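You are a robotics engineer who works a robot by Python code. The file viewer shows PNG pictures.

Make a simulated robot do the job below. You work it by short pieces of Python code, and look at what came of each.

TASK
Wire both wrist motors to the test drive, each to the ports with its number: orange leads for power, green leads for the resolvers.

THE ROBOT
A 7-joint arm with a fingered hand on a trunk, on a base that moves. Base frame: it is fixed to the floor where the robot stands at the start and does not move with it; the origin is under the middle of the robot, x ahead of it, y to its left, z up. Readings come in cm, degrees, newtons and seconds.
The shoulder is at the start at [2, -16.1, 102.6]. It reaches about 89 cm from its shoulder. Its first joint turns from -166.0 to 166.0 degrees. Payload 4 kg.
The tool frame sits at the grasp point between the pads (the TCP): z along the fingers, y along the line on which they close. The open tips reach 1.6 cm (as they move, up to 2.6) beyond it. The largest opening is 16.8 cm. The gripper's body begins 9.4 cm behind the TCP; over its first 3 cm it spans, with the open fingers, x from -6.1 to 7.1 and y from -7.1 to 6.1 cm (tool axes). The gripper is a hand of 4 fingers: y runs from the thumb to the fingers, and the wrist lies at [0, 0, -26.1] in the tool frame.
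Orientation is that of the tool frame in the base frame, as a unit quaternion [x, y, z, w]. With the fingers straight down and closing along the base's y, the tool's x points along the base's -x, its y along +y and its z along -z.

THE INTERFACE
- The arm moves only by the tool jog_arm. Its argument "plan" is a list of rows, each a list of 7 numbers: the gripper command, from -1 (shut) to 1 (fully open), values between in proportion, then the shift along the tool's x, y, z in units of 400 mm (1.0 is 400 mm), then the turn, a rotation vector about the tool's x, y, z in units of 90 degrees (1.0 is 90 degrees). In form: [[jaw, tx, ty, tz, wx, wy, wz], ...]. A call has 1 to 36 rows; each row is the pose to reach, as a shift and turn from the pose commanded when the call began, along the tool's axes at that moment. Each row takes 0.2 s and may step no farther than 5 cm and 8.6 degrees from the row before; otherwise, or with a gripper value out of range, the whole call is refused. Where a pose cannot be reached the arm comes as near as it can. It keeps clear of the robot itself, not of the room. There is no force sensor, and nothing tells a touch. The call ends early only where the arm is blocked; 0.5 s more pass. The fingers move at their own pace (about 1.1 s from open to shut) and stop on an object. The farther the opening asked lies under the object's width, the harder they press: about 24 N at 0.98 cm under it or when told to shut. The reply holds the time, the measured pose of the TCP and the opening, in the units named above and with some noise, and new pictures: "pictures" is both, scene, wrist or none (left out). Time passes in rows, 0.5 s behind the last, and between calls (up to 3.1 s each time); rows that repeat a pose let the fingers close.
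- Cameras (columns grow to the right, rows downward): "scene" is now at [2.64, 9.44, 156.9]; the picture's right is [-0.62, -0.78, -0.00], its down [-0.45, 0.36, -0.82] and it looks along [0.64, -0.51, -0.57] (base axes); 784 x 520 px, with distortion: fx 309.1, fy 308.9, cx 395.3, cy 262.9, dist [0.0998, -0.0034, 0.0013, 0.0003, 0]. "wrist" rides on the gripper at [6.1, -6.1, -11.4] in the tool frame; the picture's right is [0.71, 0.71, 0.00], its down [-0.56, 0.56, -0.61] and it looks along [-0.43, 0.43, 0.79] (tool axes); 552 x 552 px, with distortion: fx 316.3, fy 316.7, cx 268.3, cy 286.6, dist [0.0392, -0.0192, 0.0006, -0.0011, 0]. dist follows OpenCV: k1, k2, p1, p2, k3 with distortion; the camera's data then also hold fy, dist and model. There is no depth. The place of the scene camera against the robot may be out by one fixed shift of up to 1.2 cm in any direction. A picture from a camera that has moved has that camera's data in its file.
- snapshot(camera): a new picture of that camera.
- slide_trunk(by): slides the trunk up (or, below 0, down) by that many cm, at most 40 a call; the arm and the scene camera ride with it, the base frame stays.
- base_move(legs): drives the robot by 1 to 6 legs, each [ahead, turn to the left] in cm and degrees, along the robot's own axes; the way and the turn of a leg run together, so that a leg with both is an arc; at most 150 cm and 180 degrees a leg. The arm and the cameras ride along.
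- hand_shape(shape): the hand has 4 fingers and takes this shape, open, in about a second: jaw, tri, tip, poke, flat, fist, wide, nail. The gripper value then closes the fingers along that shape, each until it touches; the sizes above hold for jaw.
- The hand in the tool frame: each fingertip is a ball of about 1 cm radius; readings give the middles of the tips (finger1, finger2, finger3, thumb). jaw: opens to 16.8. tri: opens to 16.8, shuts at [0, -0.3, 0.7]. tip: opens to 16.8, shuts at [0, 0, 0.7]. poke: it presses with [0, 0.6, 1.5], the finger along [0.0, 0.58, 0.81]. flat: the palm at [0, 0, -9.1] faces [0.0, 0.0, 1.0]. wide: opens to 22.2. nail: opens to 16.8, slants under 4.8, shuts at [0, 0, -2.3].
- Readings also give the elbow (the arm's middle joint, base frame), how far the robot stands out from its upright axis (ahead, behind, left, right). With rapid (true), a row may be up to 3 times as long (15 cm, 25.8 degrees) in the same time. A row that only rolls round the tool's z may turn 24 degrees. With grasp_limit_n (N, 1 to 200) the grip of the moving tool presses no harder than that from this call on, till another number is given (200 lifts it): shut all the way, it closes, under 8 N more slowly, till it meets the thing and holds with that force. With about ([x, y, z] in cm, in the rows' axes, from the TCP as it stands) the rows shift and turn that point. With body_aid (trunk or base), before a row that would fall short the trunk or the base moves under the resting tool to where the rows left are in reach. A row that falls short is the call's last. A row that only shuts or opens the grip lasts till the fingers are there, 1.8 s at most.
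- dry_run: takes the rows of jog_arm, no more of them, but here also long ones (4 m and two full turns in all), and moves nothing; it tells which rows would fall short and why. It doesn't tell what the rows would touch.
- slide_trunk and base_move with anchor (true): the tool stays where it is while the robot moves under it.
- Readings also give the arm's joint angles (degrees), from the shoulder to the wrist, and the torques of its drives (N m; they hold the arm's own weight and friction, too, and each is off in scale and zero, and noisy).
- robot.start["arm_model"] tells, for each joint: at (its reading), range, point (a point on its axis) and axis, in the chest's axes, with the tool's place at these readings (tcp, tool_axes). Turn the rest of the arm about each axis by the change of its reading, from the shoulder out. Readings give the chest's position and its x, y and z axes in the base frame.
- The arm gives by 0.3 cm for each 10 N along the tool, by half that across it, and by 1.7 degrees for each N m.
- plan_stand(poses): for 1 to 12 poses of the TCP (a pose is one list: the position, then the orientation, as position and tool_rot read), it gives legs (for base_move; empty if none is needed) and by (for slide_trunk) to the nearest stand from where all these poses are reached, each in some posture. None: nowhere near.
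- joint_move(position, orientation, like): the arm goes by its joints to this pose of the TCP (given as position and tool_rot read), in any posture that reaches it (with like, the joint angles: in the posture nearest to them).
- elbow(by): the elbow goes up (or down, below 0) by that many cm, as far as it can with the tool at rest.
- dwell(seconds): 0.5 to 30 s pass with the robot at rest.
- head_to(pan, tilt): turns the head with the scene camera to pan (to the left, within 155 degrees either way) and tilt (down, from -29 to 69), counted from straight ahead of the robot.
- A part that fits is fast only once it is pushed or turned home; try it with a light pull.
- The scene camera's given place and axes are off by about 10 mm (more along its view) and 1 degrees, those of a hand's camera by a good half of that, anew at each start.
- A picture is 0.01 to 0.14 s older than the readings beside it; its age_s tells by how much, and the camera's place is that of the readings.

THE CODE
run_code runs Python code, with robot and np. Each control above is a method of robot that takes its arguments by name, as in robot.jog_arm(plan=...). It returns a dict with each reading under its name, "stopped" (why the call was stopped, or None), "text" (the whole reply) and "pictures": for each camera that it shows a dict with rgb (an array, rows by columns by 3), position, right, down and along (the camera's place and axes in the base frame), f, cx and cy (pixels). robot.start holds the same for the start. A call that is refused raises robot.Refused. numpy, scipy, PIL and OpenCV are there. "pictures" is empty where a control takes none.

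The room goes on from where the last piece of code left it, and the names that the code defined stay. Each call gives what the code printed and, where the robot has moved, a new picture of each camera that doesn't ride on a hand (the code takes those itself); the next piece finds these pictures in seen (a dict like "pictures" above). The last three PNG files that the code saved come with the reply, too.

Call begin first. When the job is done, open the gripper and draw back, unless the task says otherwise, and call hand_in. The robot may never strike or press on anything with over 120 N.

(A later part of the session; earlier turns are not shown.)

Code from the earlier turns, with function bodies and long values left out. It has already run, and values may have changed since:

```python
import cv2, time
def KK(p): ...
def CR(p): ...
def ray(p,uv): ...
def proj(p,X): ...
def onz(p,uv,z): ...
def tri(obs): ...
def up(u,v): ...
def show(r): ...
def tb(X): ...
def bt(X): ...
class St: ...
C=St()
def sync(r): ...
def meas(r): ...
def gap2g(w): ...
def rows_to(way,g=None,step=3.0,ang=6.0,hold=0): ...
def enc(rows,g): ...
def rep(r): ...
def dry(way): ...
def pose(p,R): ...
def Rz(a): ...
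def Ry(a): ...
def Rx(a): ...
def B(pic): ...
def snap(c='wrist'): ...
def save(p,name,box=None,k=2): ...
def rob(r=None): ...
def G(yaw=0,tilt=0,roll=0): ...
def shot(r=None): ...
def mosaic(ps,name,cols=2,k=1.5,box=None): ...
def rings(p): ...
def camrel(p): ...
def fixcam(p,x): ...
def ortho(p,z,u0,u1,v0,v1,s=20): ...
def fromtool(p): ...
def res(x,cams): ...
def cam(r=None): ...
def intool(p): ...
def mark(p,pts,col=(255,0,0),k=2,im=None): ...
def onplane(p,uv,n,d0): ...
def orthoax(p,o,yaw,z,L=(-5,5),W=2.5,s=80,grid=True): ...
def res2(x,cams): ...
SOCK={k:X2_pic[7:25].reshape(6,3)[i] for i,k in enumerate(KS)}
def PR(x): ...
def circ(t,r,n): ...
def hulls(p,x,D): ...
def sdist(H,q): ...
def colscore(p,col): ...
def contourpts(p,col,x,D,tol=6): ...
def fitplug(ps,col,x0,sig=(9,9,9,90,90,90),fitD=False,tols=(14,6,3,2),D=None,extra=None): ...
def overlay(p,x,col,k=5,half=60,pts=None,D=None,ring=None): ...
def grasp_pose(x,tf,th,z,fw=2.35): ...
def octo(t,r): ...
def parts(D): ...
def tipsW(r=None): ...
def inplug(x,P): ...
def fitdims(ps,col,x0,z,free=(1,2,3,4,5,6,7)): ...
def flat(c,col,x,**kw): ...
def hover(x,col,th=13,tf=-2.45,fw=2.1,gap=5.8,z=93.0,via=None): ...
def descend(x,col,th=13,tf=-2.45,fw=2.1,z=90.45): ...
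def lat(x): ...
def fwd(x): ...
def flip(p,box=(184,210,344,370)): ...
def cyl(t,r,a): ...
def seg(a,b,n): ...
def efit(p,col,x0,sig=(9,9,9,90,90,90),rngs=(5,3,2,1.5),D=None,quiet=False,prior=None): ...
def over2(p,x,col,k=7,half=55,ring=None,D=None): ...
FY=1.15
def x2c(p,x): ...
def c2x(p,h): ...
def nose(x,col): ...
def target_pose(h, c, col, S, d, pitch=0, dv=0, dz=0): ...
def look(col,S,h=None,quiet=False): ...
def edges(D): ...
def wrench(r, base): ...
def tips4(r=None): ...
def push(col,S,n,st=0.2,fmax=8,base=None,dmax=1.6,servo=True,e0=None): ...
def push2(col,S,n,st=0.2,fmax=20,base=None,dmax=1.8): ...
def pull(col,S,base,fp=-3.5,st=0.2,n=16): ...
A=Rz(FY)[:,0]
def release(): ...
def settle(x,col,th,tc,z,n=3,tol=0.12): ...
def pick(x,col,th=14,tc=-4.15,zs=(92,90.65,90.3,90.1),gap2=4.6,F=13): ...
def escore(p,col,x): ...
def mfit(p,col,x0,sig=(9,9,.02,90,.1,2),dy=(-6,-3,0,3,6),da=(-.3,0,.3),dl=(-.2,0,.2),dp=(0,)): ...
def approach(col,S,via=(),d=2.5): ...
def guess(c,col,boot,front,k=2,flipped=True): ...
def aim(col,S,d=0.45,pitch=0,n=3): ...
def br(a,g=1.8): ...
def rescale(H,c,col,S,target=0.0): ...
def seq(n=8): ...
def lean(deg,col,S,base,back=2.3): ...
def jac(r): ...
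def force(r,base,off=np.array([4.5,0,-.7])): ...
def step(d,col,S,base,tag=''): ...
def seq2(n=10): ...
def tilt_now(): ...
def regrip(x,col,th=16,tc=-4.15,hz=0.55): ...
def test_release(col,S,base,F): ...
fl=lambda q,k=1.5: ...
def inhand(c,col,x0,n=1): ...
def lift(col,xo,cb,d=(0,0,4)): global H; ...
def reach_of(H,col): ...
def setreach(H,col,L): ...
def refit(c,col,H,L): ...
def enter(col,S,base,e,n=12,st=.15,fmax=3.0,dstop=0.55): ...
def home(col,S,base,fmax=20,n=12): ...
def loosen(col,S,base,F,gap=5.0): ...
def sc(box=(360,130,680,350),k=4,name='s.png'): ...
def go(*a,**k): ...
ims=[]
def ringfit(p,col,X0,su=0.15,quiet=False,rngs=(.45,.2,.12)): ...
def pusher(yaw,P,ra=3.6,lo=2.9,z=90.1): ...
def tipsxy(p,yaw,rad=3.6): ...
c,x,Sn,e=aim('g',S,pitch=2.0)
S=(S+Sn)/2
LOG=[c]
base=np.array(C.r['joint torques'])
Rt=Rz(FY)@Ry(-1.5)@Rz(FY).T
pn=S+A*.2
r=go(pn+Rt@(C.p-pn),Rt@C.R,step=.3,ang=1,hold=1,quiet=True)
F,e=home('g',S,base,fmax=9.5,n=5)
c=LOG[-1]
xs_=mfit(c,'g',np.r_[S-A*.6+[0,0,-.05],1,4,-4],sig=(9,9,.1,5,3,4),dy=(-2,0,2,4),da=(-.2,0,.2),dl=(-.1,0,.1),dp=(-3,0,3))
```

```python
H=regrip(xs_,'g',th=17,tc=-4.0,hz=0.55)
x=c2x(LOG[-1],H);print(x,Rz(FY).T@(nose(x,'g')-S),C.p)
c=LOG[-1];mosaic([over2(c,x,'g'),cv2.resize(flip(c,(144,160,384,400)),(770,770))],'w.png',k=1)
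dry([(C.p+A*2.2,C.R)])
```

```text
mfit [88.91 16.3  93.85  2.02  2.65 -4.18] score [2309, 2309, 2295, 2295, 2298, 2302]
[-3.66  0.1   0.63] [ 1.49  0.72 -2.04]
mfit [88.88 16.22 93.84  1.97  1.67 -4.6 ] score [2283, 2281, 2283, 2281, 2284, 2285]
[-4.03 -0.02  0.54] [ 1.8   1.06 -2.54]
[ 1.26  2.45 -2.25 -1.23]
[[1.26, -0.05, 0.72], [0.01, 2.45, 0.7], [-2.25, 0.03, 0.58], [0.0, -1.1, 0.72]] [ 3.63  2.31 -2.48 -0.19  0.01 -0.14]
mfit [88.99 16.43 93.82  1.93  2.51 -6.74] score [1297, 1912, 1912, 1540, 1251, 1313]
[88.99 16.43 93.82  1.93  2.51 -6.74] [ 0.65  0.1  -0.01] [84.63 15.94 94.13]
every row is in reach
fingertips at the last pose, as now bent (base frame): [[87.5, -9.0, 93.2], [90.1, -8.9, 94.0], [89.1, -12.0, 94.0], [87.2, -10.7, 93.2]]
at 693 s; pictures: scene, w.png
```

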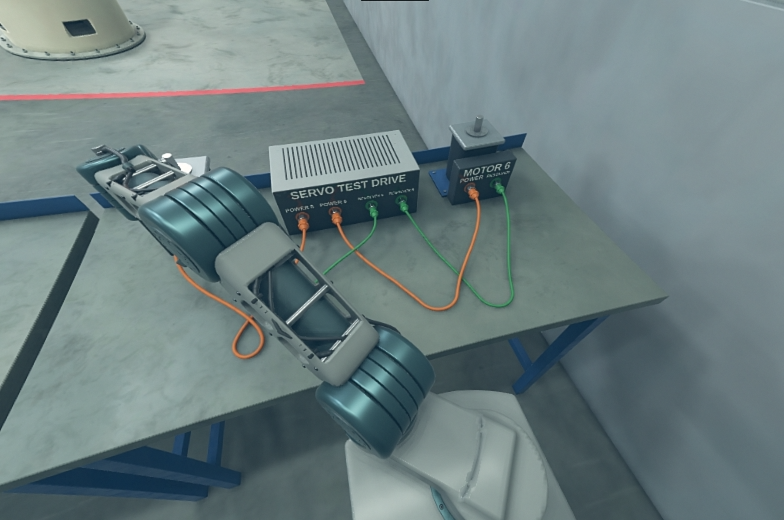

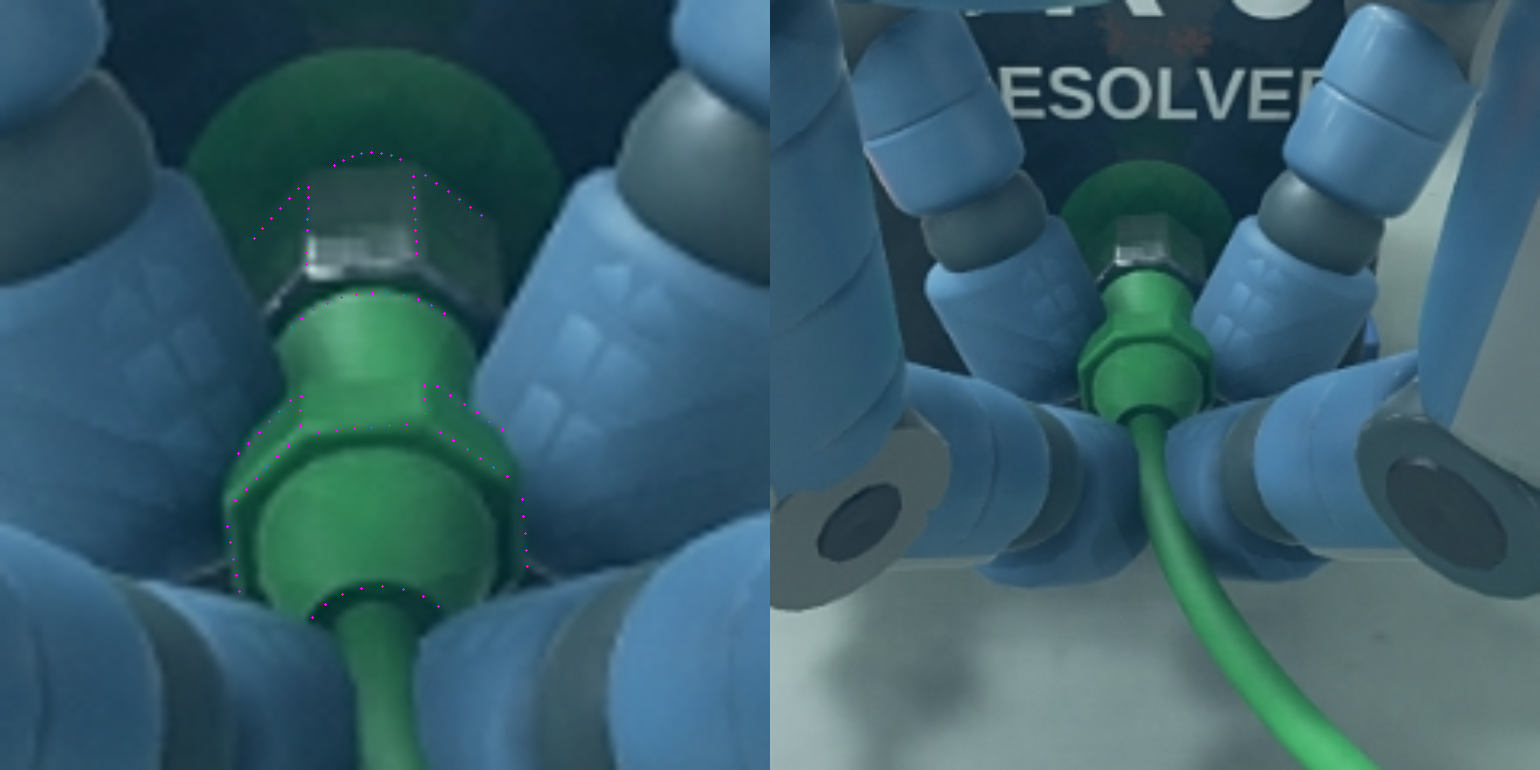

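```python
base=(np.array(C.r['joint torques'])*.3+np.array(robot.dwell(seconds=.5)['joint torques'])*.7)
F,e=home('g',S,base,fmax=16,n=11)
seq2()
```

```text
cmd [84.83 15.95 94.13] nose [ 0.68  0.14 -0.05] pitch 2.4 F [ 2.5 -0.8  0.4] M [ 0.05 -0.06  0.06] [ 1.26  2.45 -2.25 -1.1 ]
 cmd [85.03 15.95 94.13] nose [0.72 0.05 0.04] pitch 2.5 F [ 4.5 -0.7  1.5] M [-0.1  -0.08  0.02] [ 1.26  2.3  -2.25 -1.1 ]
 cmd [85.23 15.96 94.13] nose [ 0.97  0.07 -0.07] pitch 2.4 F [ 7.  -0.3  1.4] M [-0.07 -0.09  0.02] [ 1.26  2.3  -2.25 -1.1 ]
 cmd [85.43 15.96 94.13] nose [ 0.84  0.16 -0.1 ] pitch 2.3 F [ 8.2 -0.6  1.9] M [-0.03 -0.02  0.  ] [ 1.26  2.3  -2.25 -1.1 ]
 cmd [85.63 15.96 94.13] nose [ 0.97  0.04 -0.01] pitch 2.1 F [ 9.6 -0.6  2.4] M [-0.08 -0.1   0.  ] [ 1.26  2.3  -2.09 -1.1 ]
 cmd [85.83 15.97 94.13] nose [1.3  0.05 0.04] pitch 2.3 F [ 8.1 -1.3  1.7] M [-0.12 -0.06  0.01] [ 1.26  2.3  -2.09 -1.1 ]
 cmd [86.03 15.97 94.13] nose [1.31 0.07 0.03] pitch 2.2 F [10.5 -1.   1.7] M [-0.09 -0.12 -0.  ] [ 1.26  2.3  -2.09 -1.1 ]
 cmd [86.23 15.98 94.13] nose [ 1.44  0.07 -0.05] pitch 2.1 F [12.7  0.2  1.3] M [-0.1  -0.1  -0.08] [ 1.26  2.3  -2.09 -1.1 ]
 cmd [86.43 15.98 94.13] nose [ 1.39  0.28 -0.  ] pitch 2.0 F [15.1  0.4  1.8] M [-0.09 -0.13 -0.05] [ 1.36  2.21 -2.12 -1.1 ]
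 cmd [86.63 15.99 94.13] nose [1.44 0.29 0.  ] pitch 2.0 F [17.3  0.9  2.2] M [-0.14 -0.06 -0.07] [ 1.36  2.13 -2.12 -1.1 ]
at 700 s; pictures: scene, w.png
```

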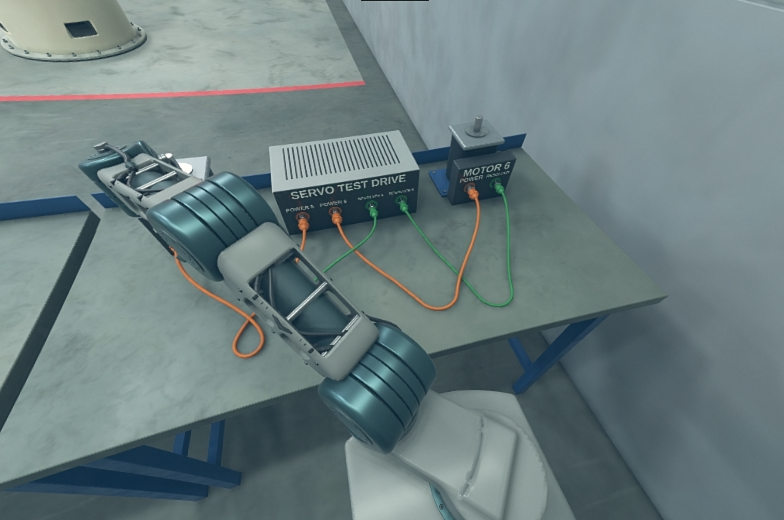

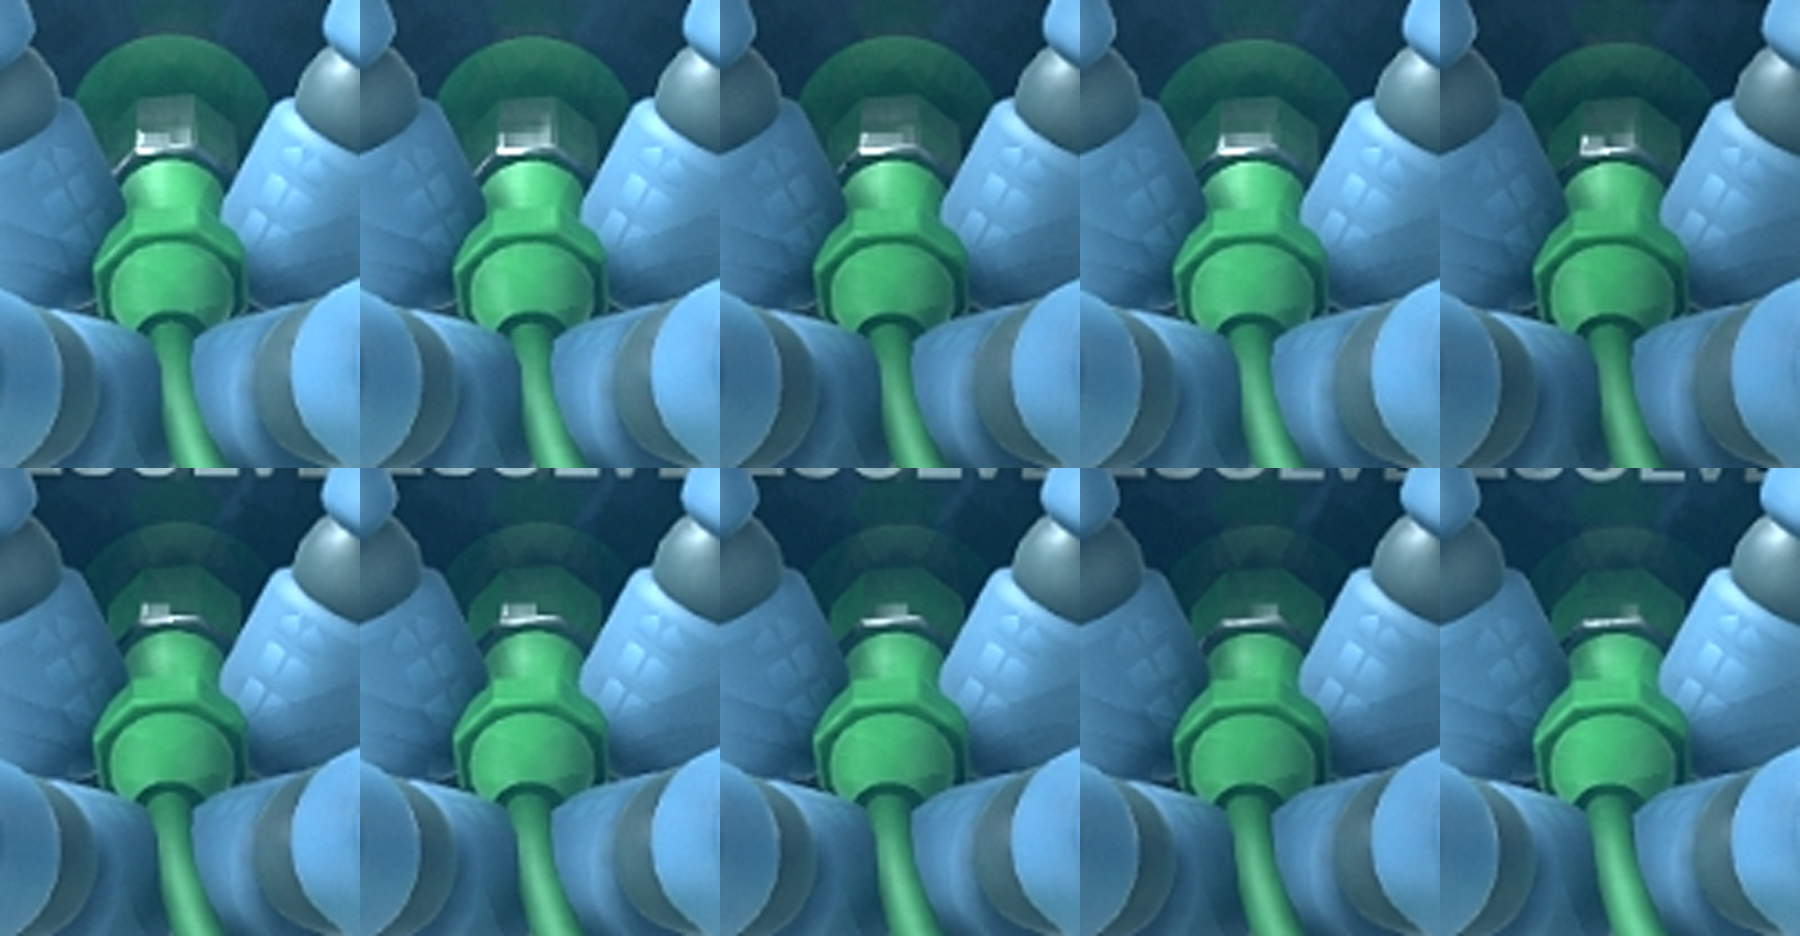

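```python
test_release('g',S,base,F)
c=cam();save(c['rgb'][::-1,::-1].copy(),'w2.png')
```

```text
cmd [85.74 15.97 94.13] nose [1.5  0.23 0.02] pitch 2.5 F [ 4.6 -2.5  1.2] M [ 0.01 -0.14 -0.04] [ 1.28  2.21 -2.12 -1.1 ]
 cmd [85.54 15.96 94.13] nose [1.49 0.22 0.02] pitch 2.5 F [ 2.7 -2.4  1.1] M [-0.08 -0.07 -0.02] [ 1.28  2.21 -2.12 -1.1 ]
 cmd [85.34 15.96 94.13] nose [ 1.48  0.11 -0.02] pitch 2.6 F [-0.2 -2.8  0.1] M [-0.1  -0.08 -0.02] [ 1.28  2.21 -2.12 -1.1 ]
 cmd [85.14 15.96 94.13] nose [ 1.43  0.02 -0.03] pitch 2.9 F [-3.3 -3.8 -0.2] M [ 0.  -0.1 -0. ] [ 1.28  2.28 -2.08 -1.1 ]
 cmd [84.94 15.95 94.13] nose [1.39 0.03 0.08] pitch 3.0 F [-6.1 -3.9 -0.4] M [ 0.05 -0.08 -0.01] [ 1.28  2.28 -2.08 -1.1 ]
 cmd [85.82 15.97 94.13] nose [1.42 0.06 0.04] pitch 2.5 F [ 5.2 -2.8  0.8] M [ 0.03 -0.12  0.03] [ 1.28  2.16 -2.08 -1.1 ]
 cmd [85.56 15.96 94.13] nose [1.41 0.02 0.05] pitch 2.6 F [ 2.3 -3.5  0.3] M [-0.01 -0.2  -0.06] [ 1.28  2.37 -2.08 -1.1 ]
held True
t 707 p [83.83 15.99 99.03] err [ 0.07  0.06 -0.1 ] aerr [-0.07  0.   -0.09] gap 5.43 J [-51, 9, 41, 64, 22, 60, -26]
at 707 s; pictures: scene, w.png, w2.png
```

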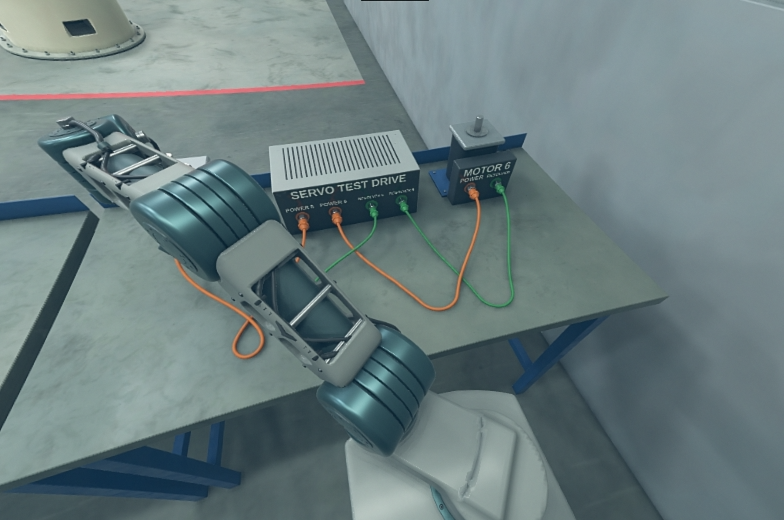

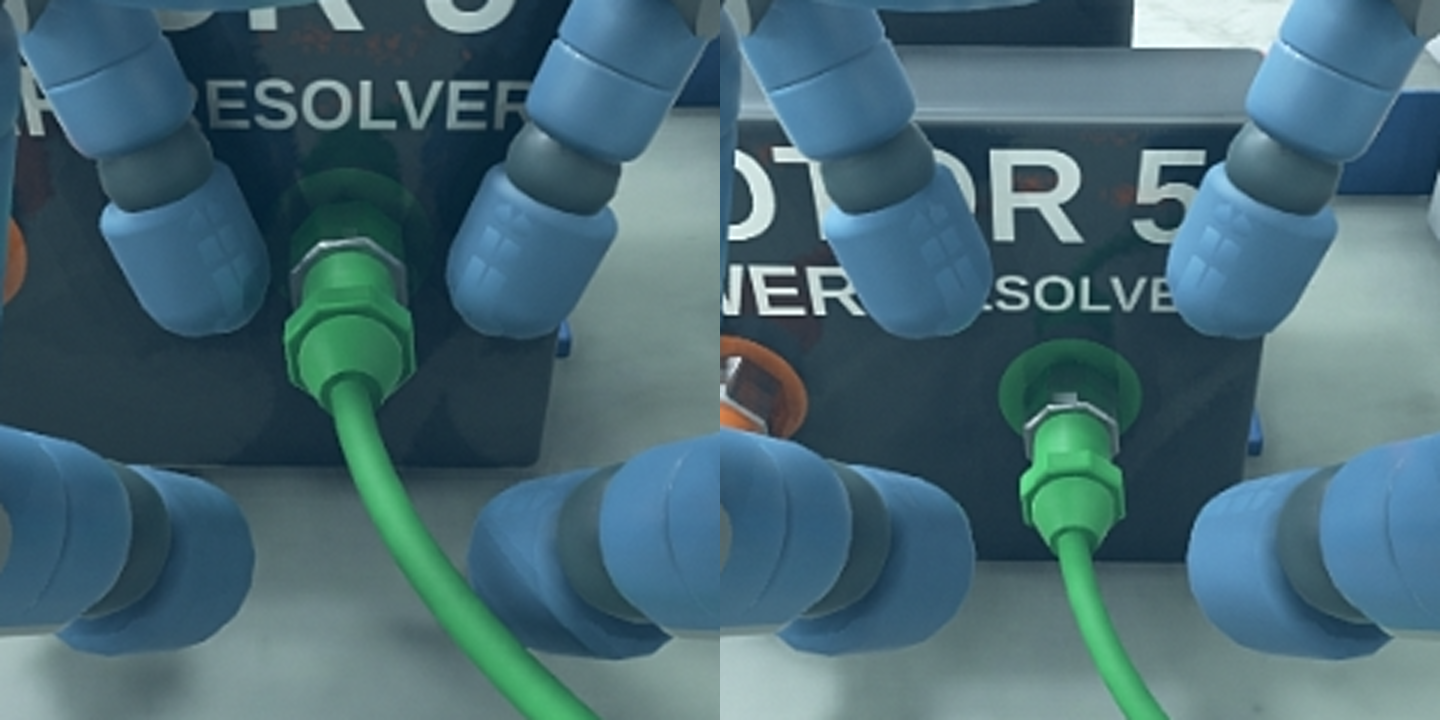

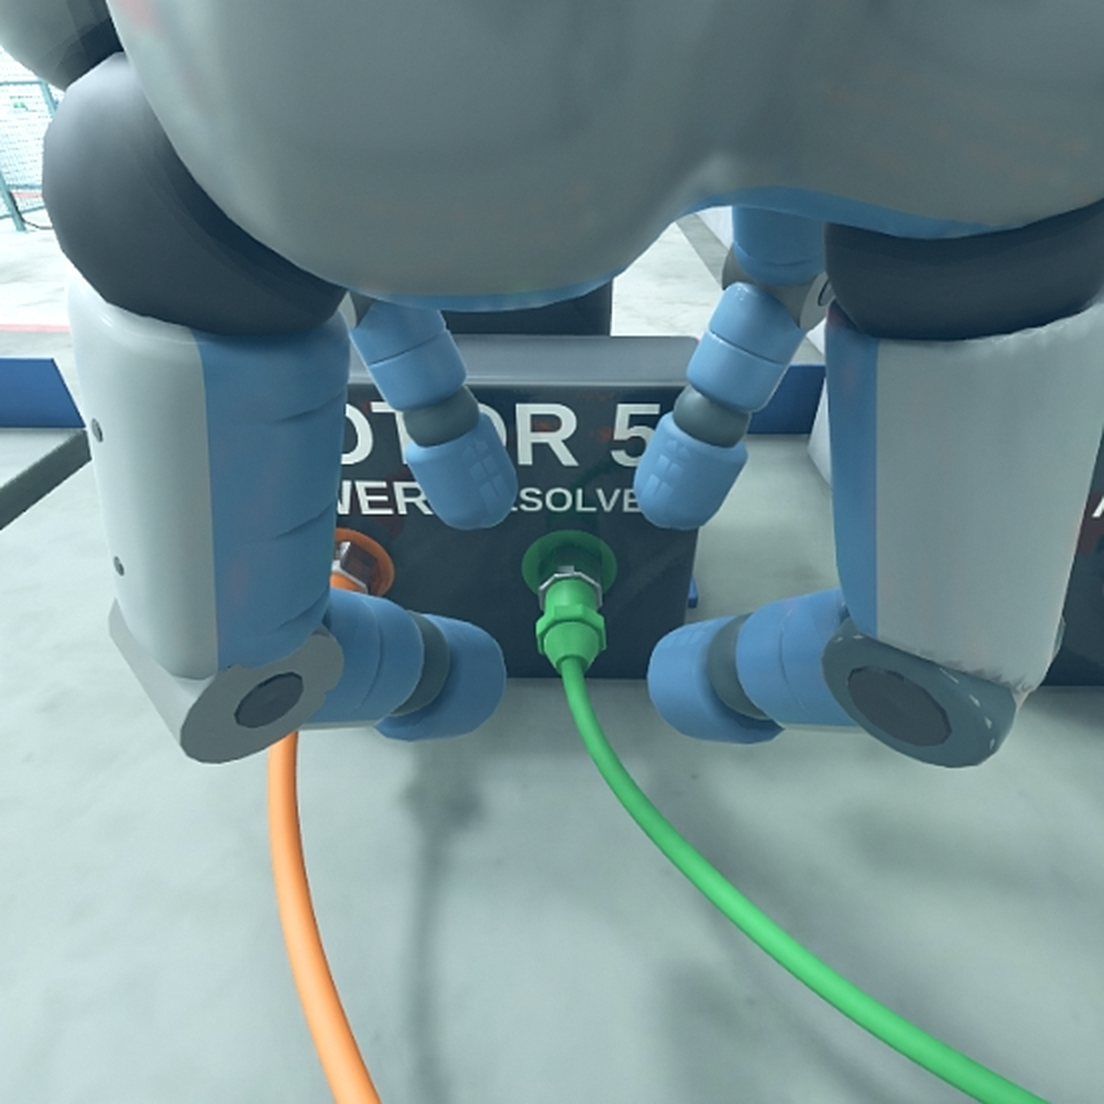

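```python
views={}
for k in ['m5p','m5r','dp5','dp6','dr5','dr6','m6p','m6r']:
    S_=np.array(SOCK[k],float);S_[2]=93.92
    r=go(S_+[-6.2,0,6.5],G(1,13),step=2.5,hold=2,quiet=True,pics='wrist');views[k]=cam()
ims=[]
for k,c in views.items():
    S_=np.array(SOCK[k],float);S_[2]=93.92
    u,v=np.ravel(proj(c,S_));im=c['rgb'][int(v)-75:int(v)+45,int(u)-45:int(u)+45][::-1,::-1].copy()
    im=cv2.resize(br(im,1.3),None,fx=4.5,fy=4.5,interpolation=cv2.INTER_CUBIC);cv2.putText(im,k,(8,530),0,1.1,(255,255,0),2);ims.append(im)
mosaic(ims,'w.png',cols=4,k=1)
```

```text
OUT OF REACH
Traceback (most recent call last):
  File "code148", line 4, in <module>
    r=go(S_+[-6.2,0,6.5],G(1,13),step=2.5,hold=2,quiet=True,pics='wrist');views[k]=cam()
  File "code80", line 5, in go
    if 'out of reach' in r['text']: print('OUT OF REACH');sync(r);raise RuntimeError('reach')
                                                                  ^^^^^^^^^^^^^^^^^^^^^^^^^^^
RuntimeError: reach
at 708 s; pictures: scene
```

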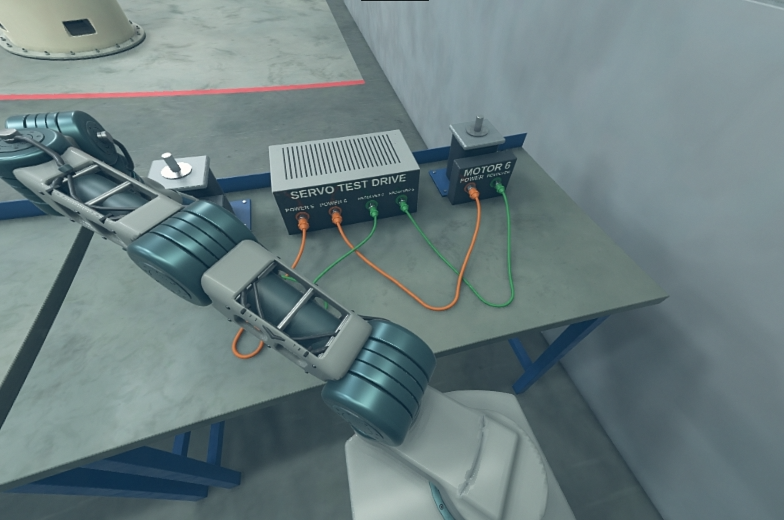

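```python
print(C.p)
views={}
for k in ['m5p','m5r','dp5','dp6','dr5','dr6','m6p','m6r']:
    S_=np.array(SOCK[k],float);S_[2]=93.92
    r=go(S_+[-6.8,0,6.3],G(1,18),step=2.5,hold=2,quiet=True,pics='wrist');views[k]=cam()
ims=[]
for k,c in views.items():
    S_=np.array(SOCK[k],float);S_[2]=93.92
    u,v=np.ravel(proj(c,S_));im=c['rgb'][int(v)-75:int(v)+45,int(u)-45:int(u)+45][::-1,::-1].copy()
    im=cv2.resize(br(im,1.3),None,fx=4.5,fy=4.5,interpolation=cv2.INTER_CUBIC);cv2.putText(im,k,(8,530),0,1.1,(255,255,0),2);ims.append(im)
mosaic(ims,'w.png',cols=4,k=1)
```

```text
[83.55 20.25 99.6 ]
OUT OF REACH
Traceback (most recent call last):
  File "code149", line 5, in <module>
    r=go(S_+[-6.8,0,6.3],G(1,18),step=2.5,hold=2,quiet=True,pics='wrist');views[k]=cam()
  File "code80", line 5, in go
    if 'out of reach' in r['text']: print('OUT OF REACH');sync(r);raise RuntimeError('reach')
                                                                  ^^^^^^^^^^^^^^^^^^^^^^^^^^^
RuntimeError: reach
at 709 s; pictures: scene
```

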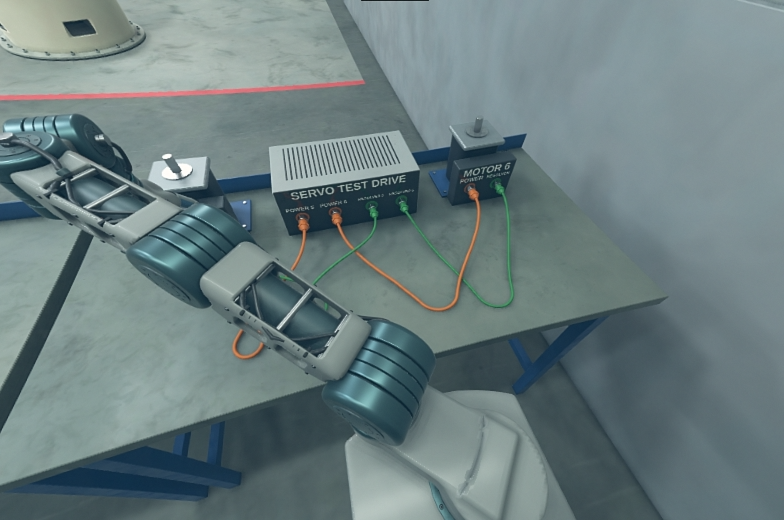

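```python
print(C.p)
views={}
for k in ['m5p','m5r','dp5','dp6','dr5','dr6','m6p','m6r']:
    S_=np.array(SOCK[k],float);S_[2]=93.92
    yw=22 if k=='m5p' else 1
    p=S_+Rz(yw)@np.array([-7.2 if k=='m5p' else -6.8,0,6.3]);R=G(yw,18)
    if k=='m5p': dry([(p,R)])
    r=go(p,R,step=2.5,hold=2,quiet=True,pics='wrist');views[k]=cam()
ims=[]
for k,c in views.items():
    S_=np.array(SOCK[k],float);S_[2]=93.92
    u,v=np.ravel(proj(c,S_));im=c['rgb'][int(v)-75:int(v)+45,int(u)-45:int(u)+45][::-1,::-1].copy()
    im=cv2.resize(br(im,1.3),None,fx=4.5,fy=4.5,interpolation=cv2.INTER_CUBIC);cv2.putText(im,k,(8,530),0,1.1,(255,255,0),2);ims.append(im)
mosaic(ims,'w.png',cols=4,k=1)
```

```text
[83.26 20.64 99.66]
every row is in reach
fingertips at the last pose, as now bent (base frame): [[83.1, -1.2, 98.9], [88.0, -0.8, 100.5], [88.4, -5.9, 100.4], [83.6, -6.3, 98.7]]
at 722 s; pictures: scene, w.png
```

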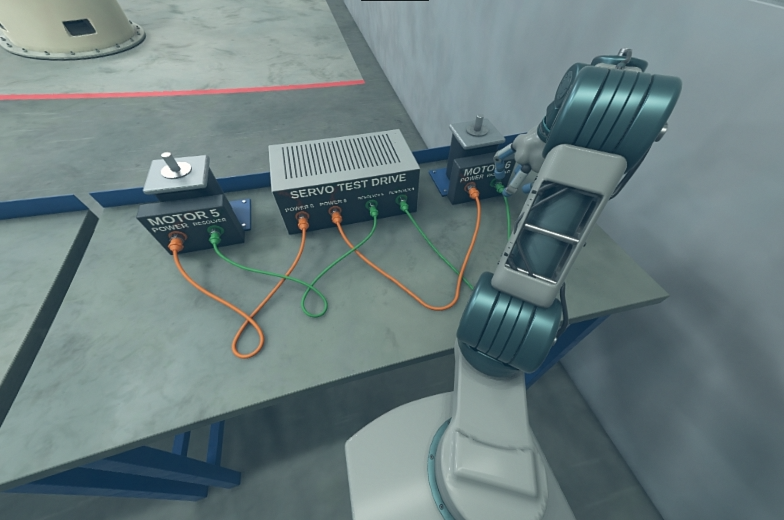

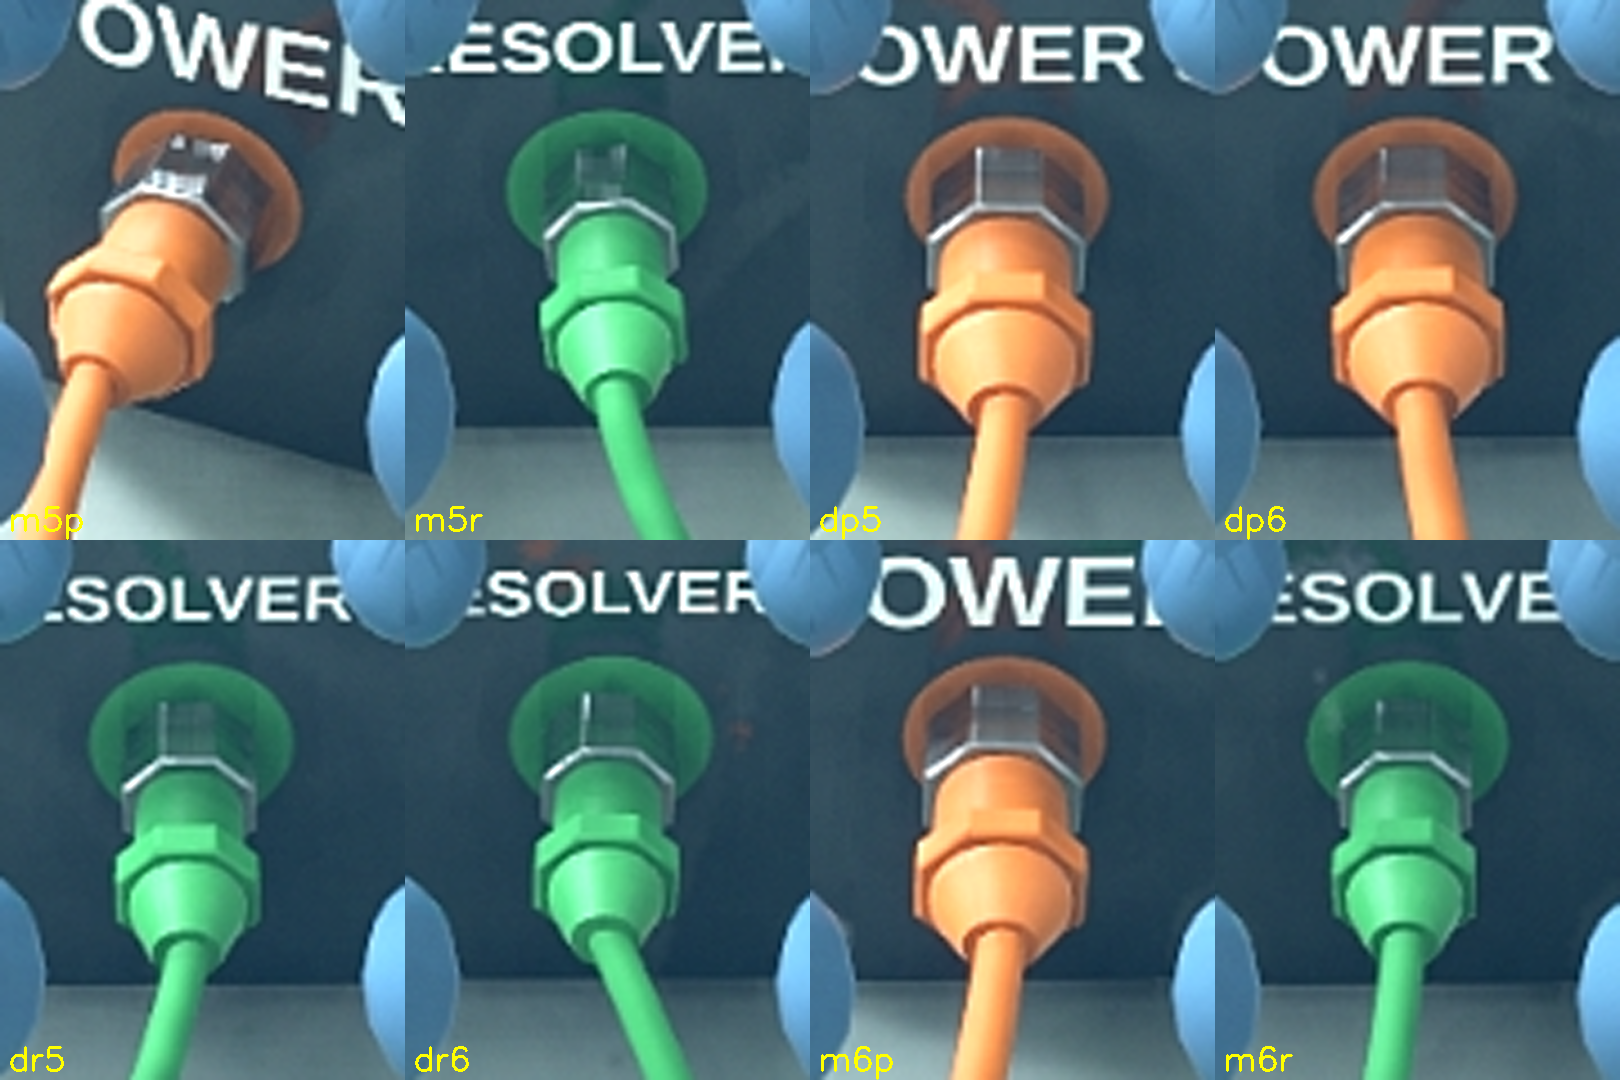

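```python
W=[([76,-61,106],G(-5,16)),([62,-70,114],G(-45,12))]
dry(W)
r=go(way=W,step=2.5,ang=5,hold=1,quiet=True,pics='none')
r=go(g=1,hold=4,grasp_limit_n=200)
r=robot.dwell(seconds=2)
s=robot.snapshot(camera='scene')['pictures']['scene']['rgb']
save(s,'s.png',(120,100,560,380),3.2)
```

```text
every row is in reach
fingertips at the last pose, as now bent (base frame): [[39.7, -81.7, 112.3], [42.1, -86.1, 113.3], [37.6, -88.5, 113.3], [35.3, -84.1, 112.2]]
t 728 p [ 61.77 -69.99 113.33] err [-0.23  0.01 -0.67] aerr [ 0.43 -0.12 -0.21] gap 16.78 J [35, 31, 5, 86, -20, 77, -46]
at 730 s; pictures: scene, s.png
```

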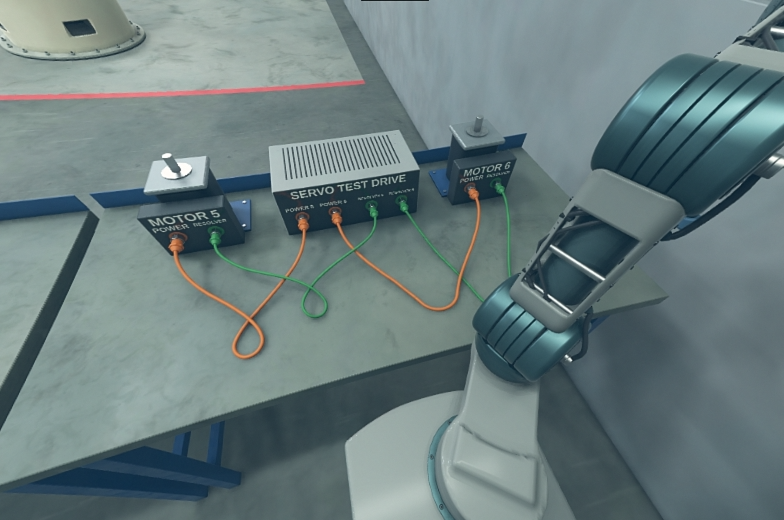

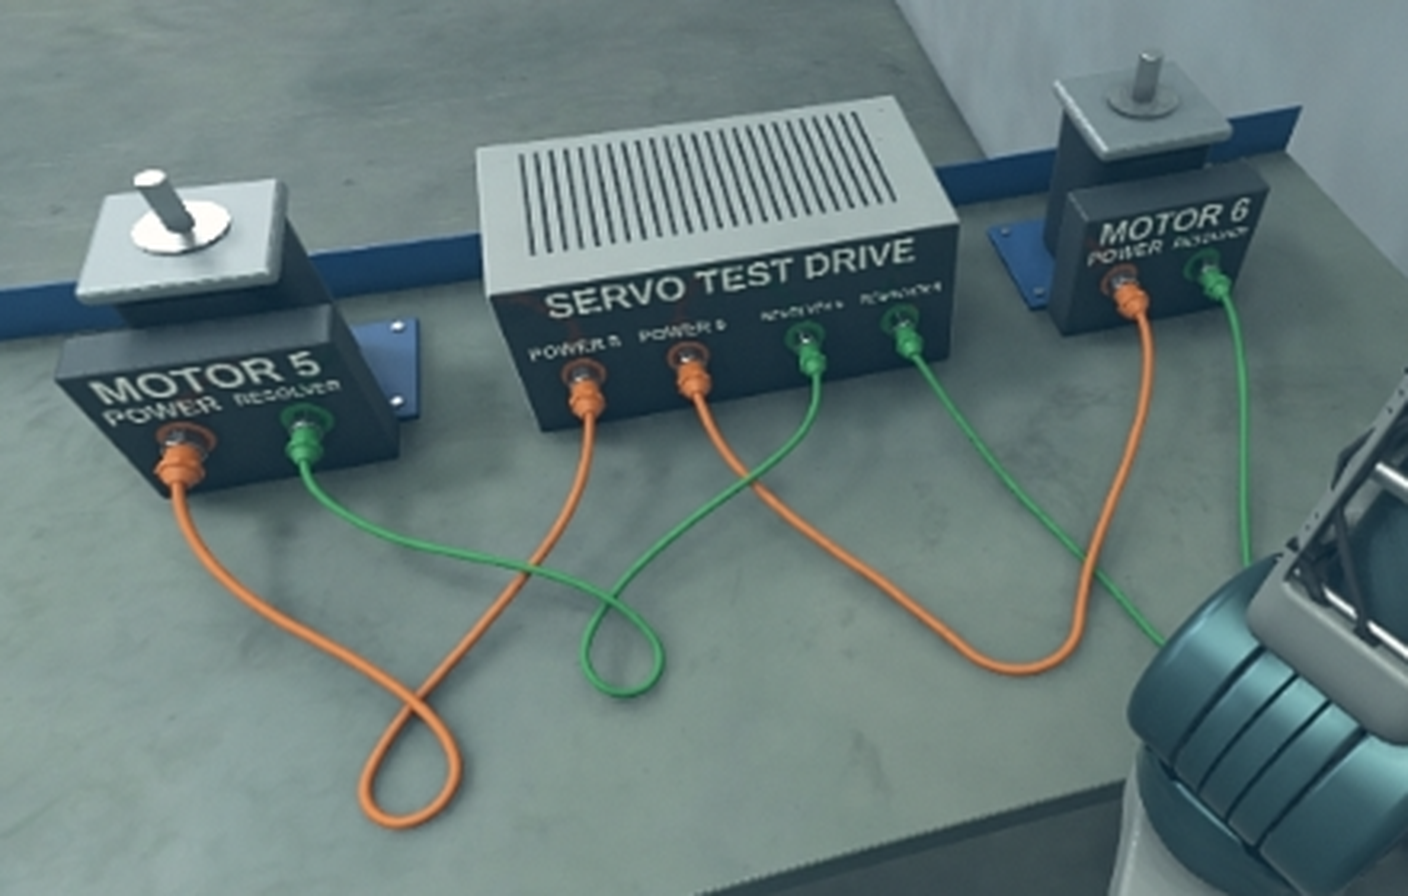

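```python
print(r['text'])
r=go([61,-68,110],G(-45,12),step=1.5,hold=3);print(r['joint torques'])
save(cam()['rgb'][::-1,::-1].copy(),'w.png')
```

```text
t: 729.5
position: [38.6, -84.99, 113.33]
tool_rot: [0.801, 0.59, -0.012, 0.102]
finger_gap: 16.78
shape: jaw
fingertips: [[9.31, -0.03, 0.71], [-0.07, 9.32, 0.64], [-9.37, -0.04, 0.7], [0.0, -9.38, 0.7]]
joint angles: [35.1, 30.6, 5.4, 86.3, -19.5, 76.6, -46.0]
joint torques: [-0.27, -0.29, -11.52, -6.75, 0.01, -0.22, 0.02]
elbow: [29.99, -52.55, 136.5]
trunk travel left (down, up): [-58.7, 0.3]
robot x, y, heading: [13.2, -31.85, -16.7]
stands out: [50.5, 25.8, 26.7, 54.1]
chest position: [13.21, -31.78, 110.37]
chest axes: [[0.9563, -0.2923, 0.0], [0.2923, 0.9563, 0.0001], [0.0, -0.0001, 1.0]]
head pan, tilt: [-14.9, 52.0]
t 731 p [ 60.75 -68.06 109.27] err [-0.25 -0.06 -0.73] aerr [ 0.43 -0.12 -0.21] gap 16.78 J [31, 35, 1, 99, -12, 68, -54] 
[-0.39, -0.48, -10.23, -7.12, 0.07, -0.13, 0.0]
at 731 s; pictures: scene, w.png
```

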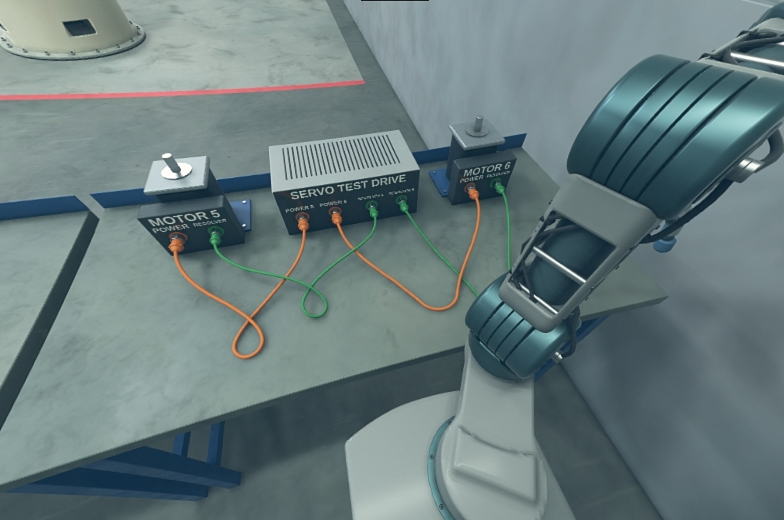

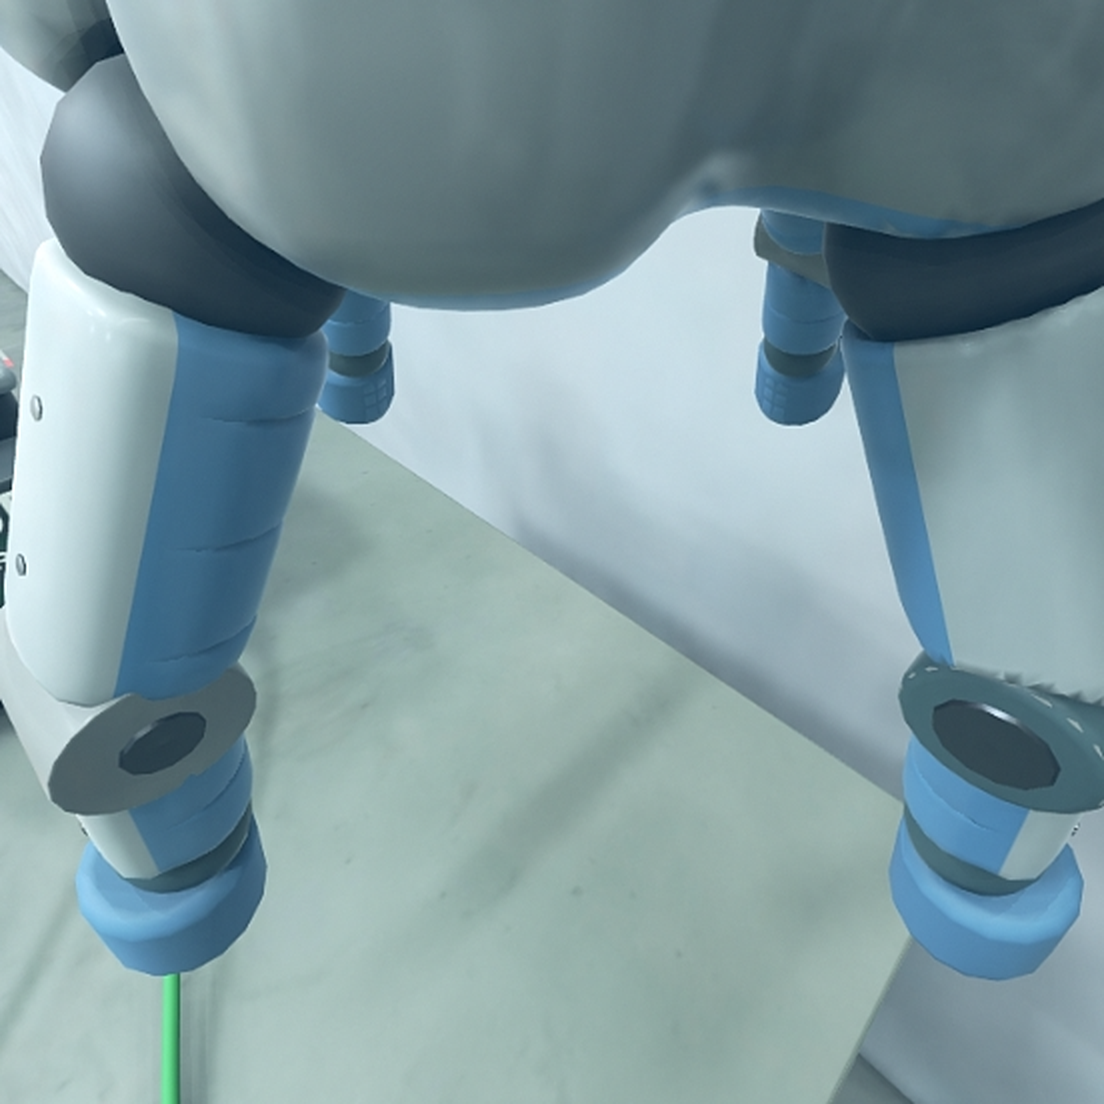

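Request:
hand_in()

```text
Handed in.
```

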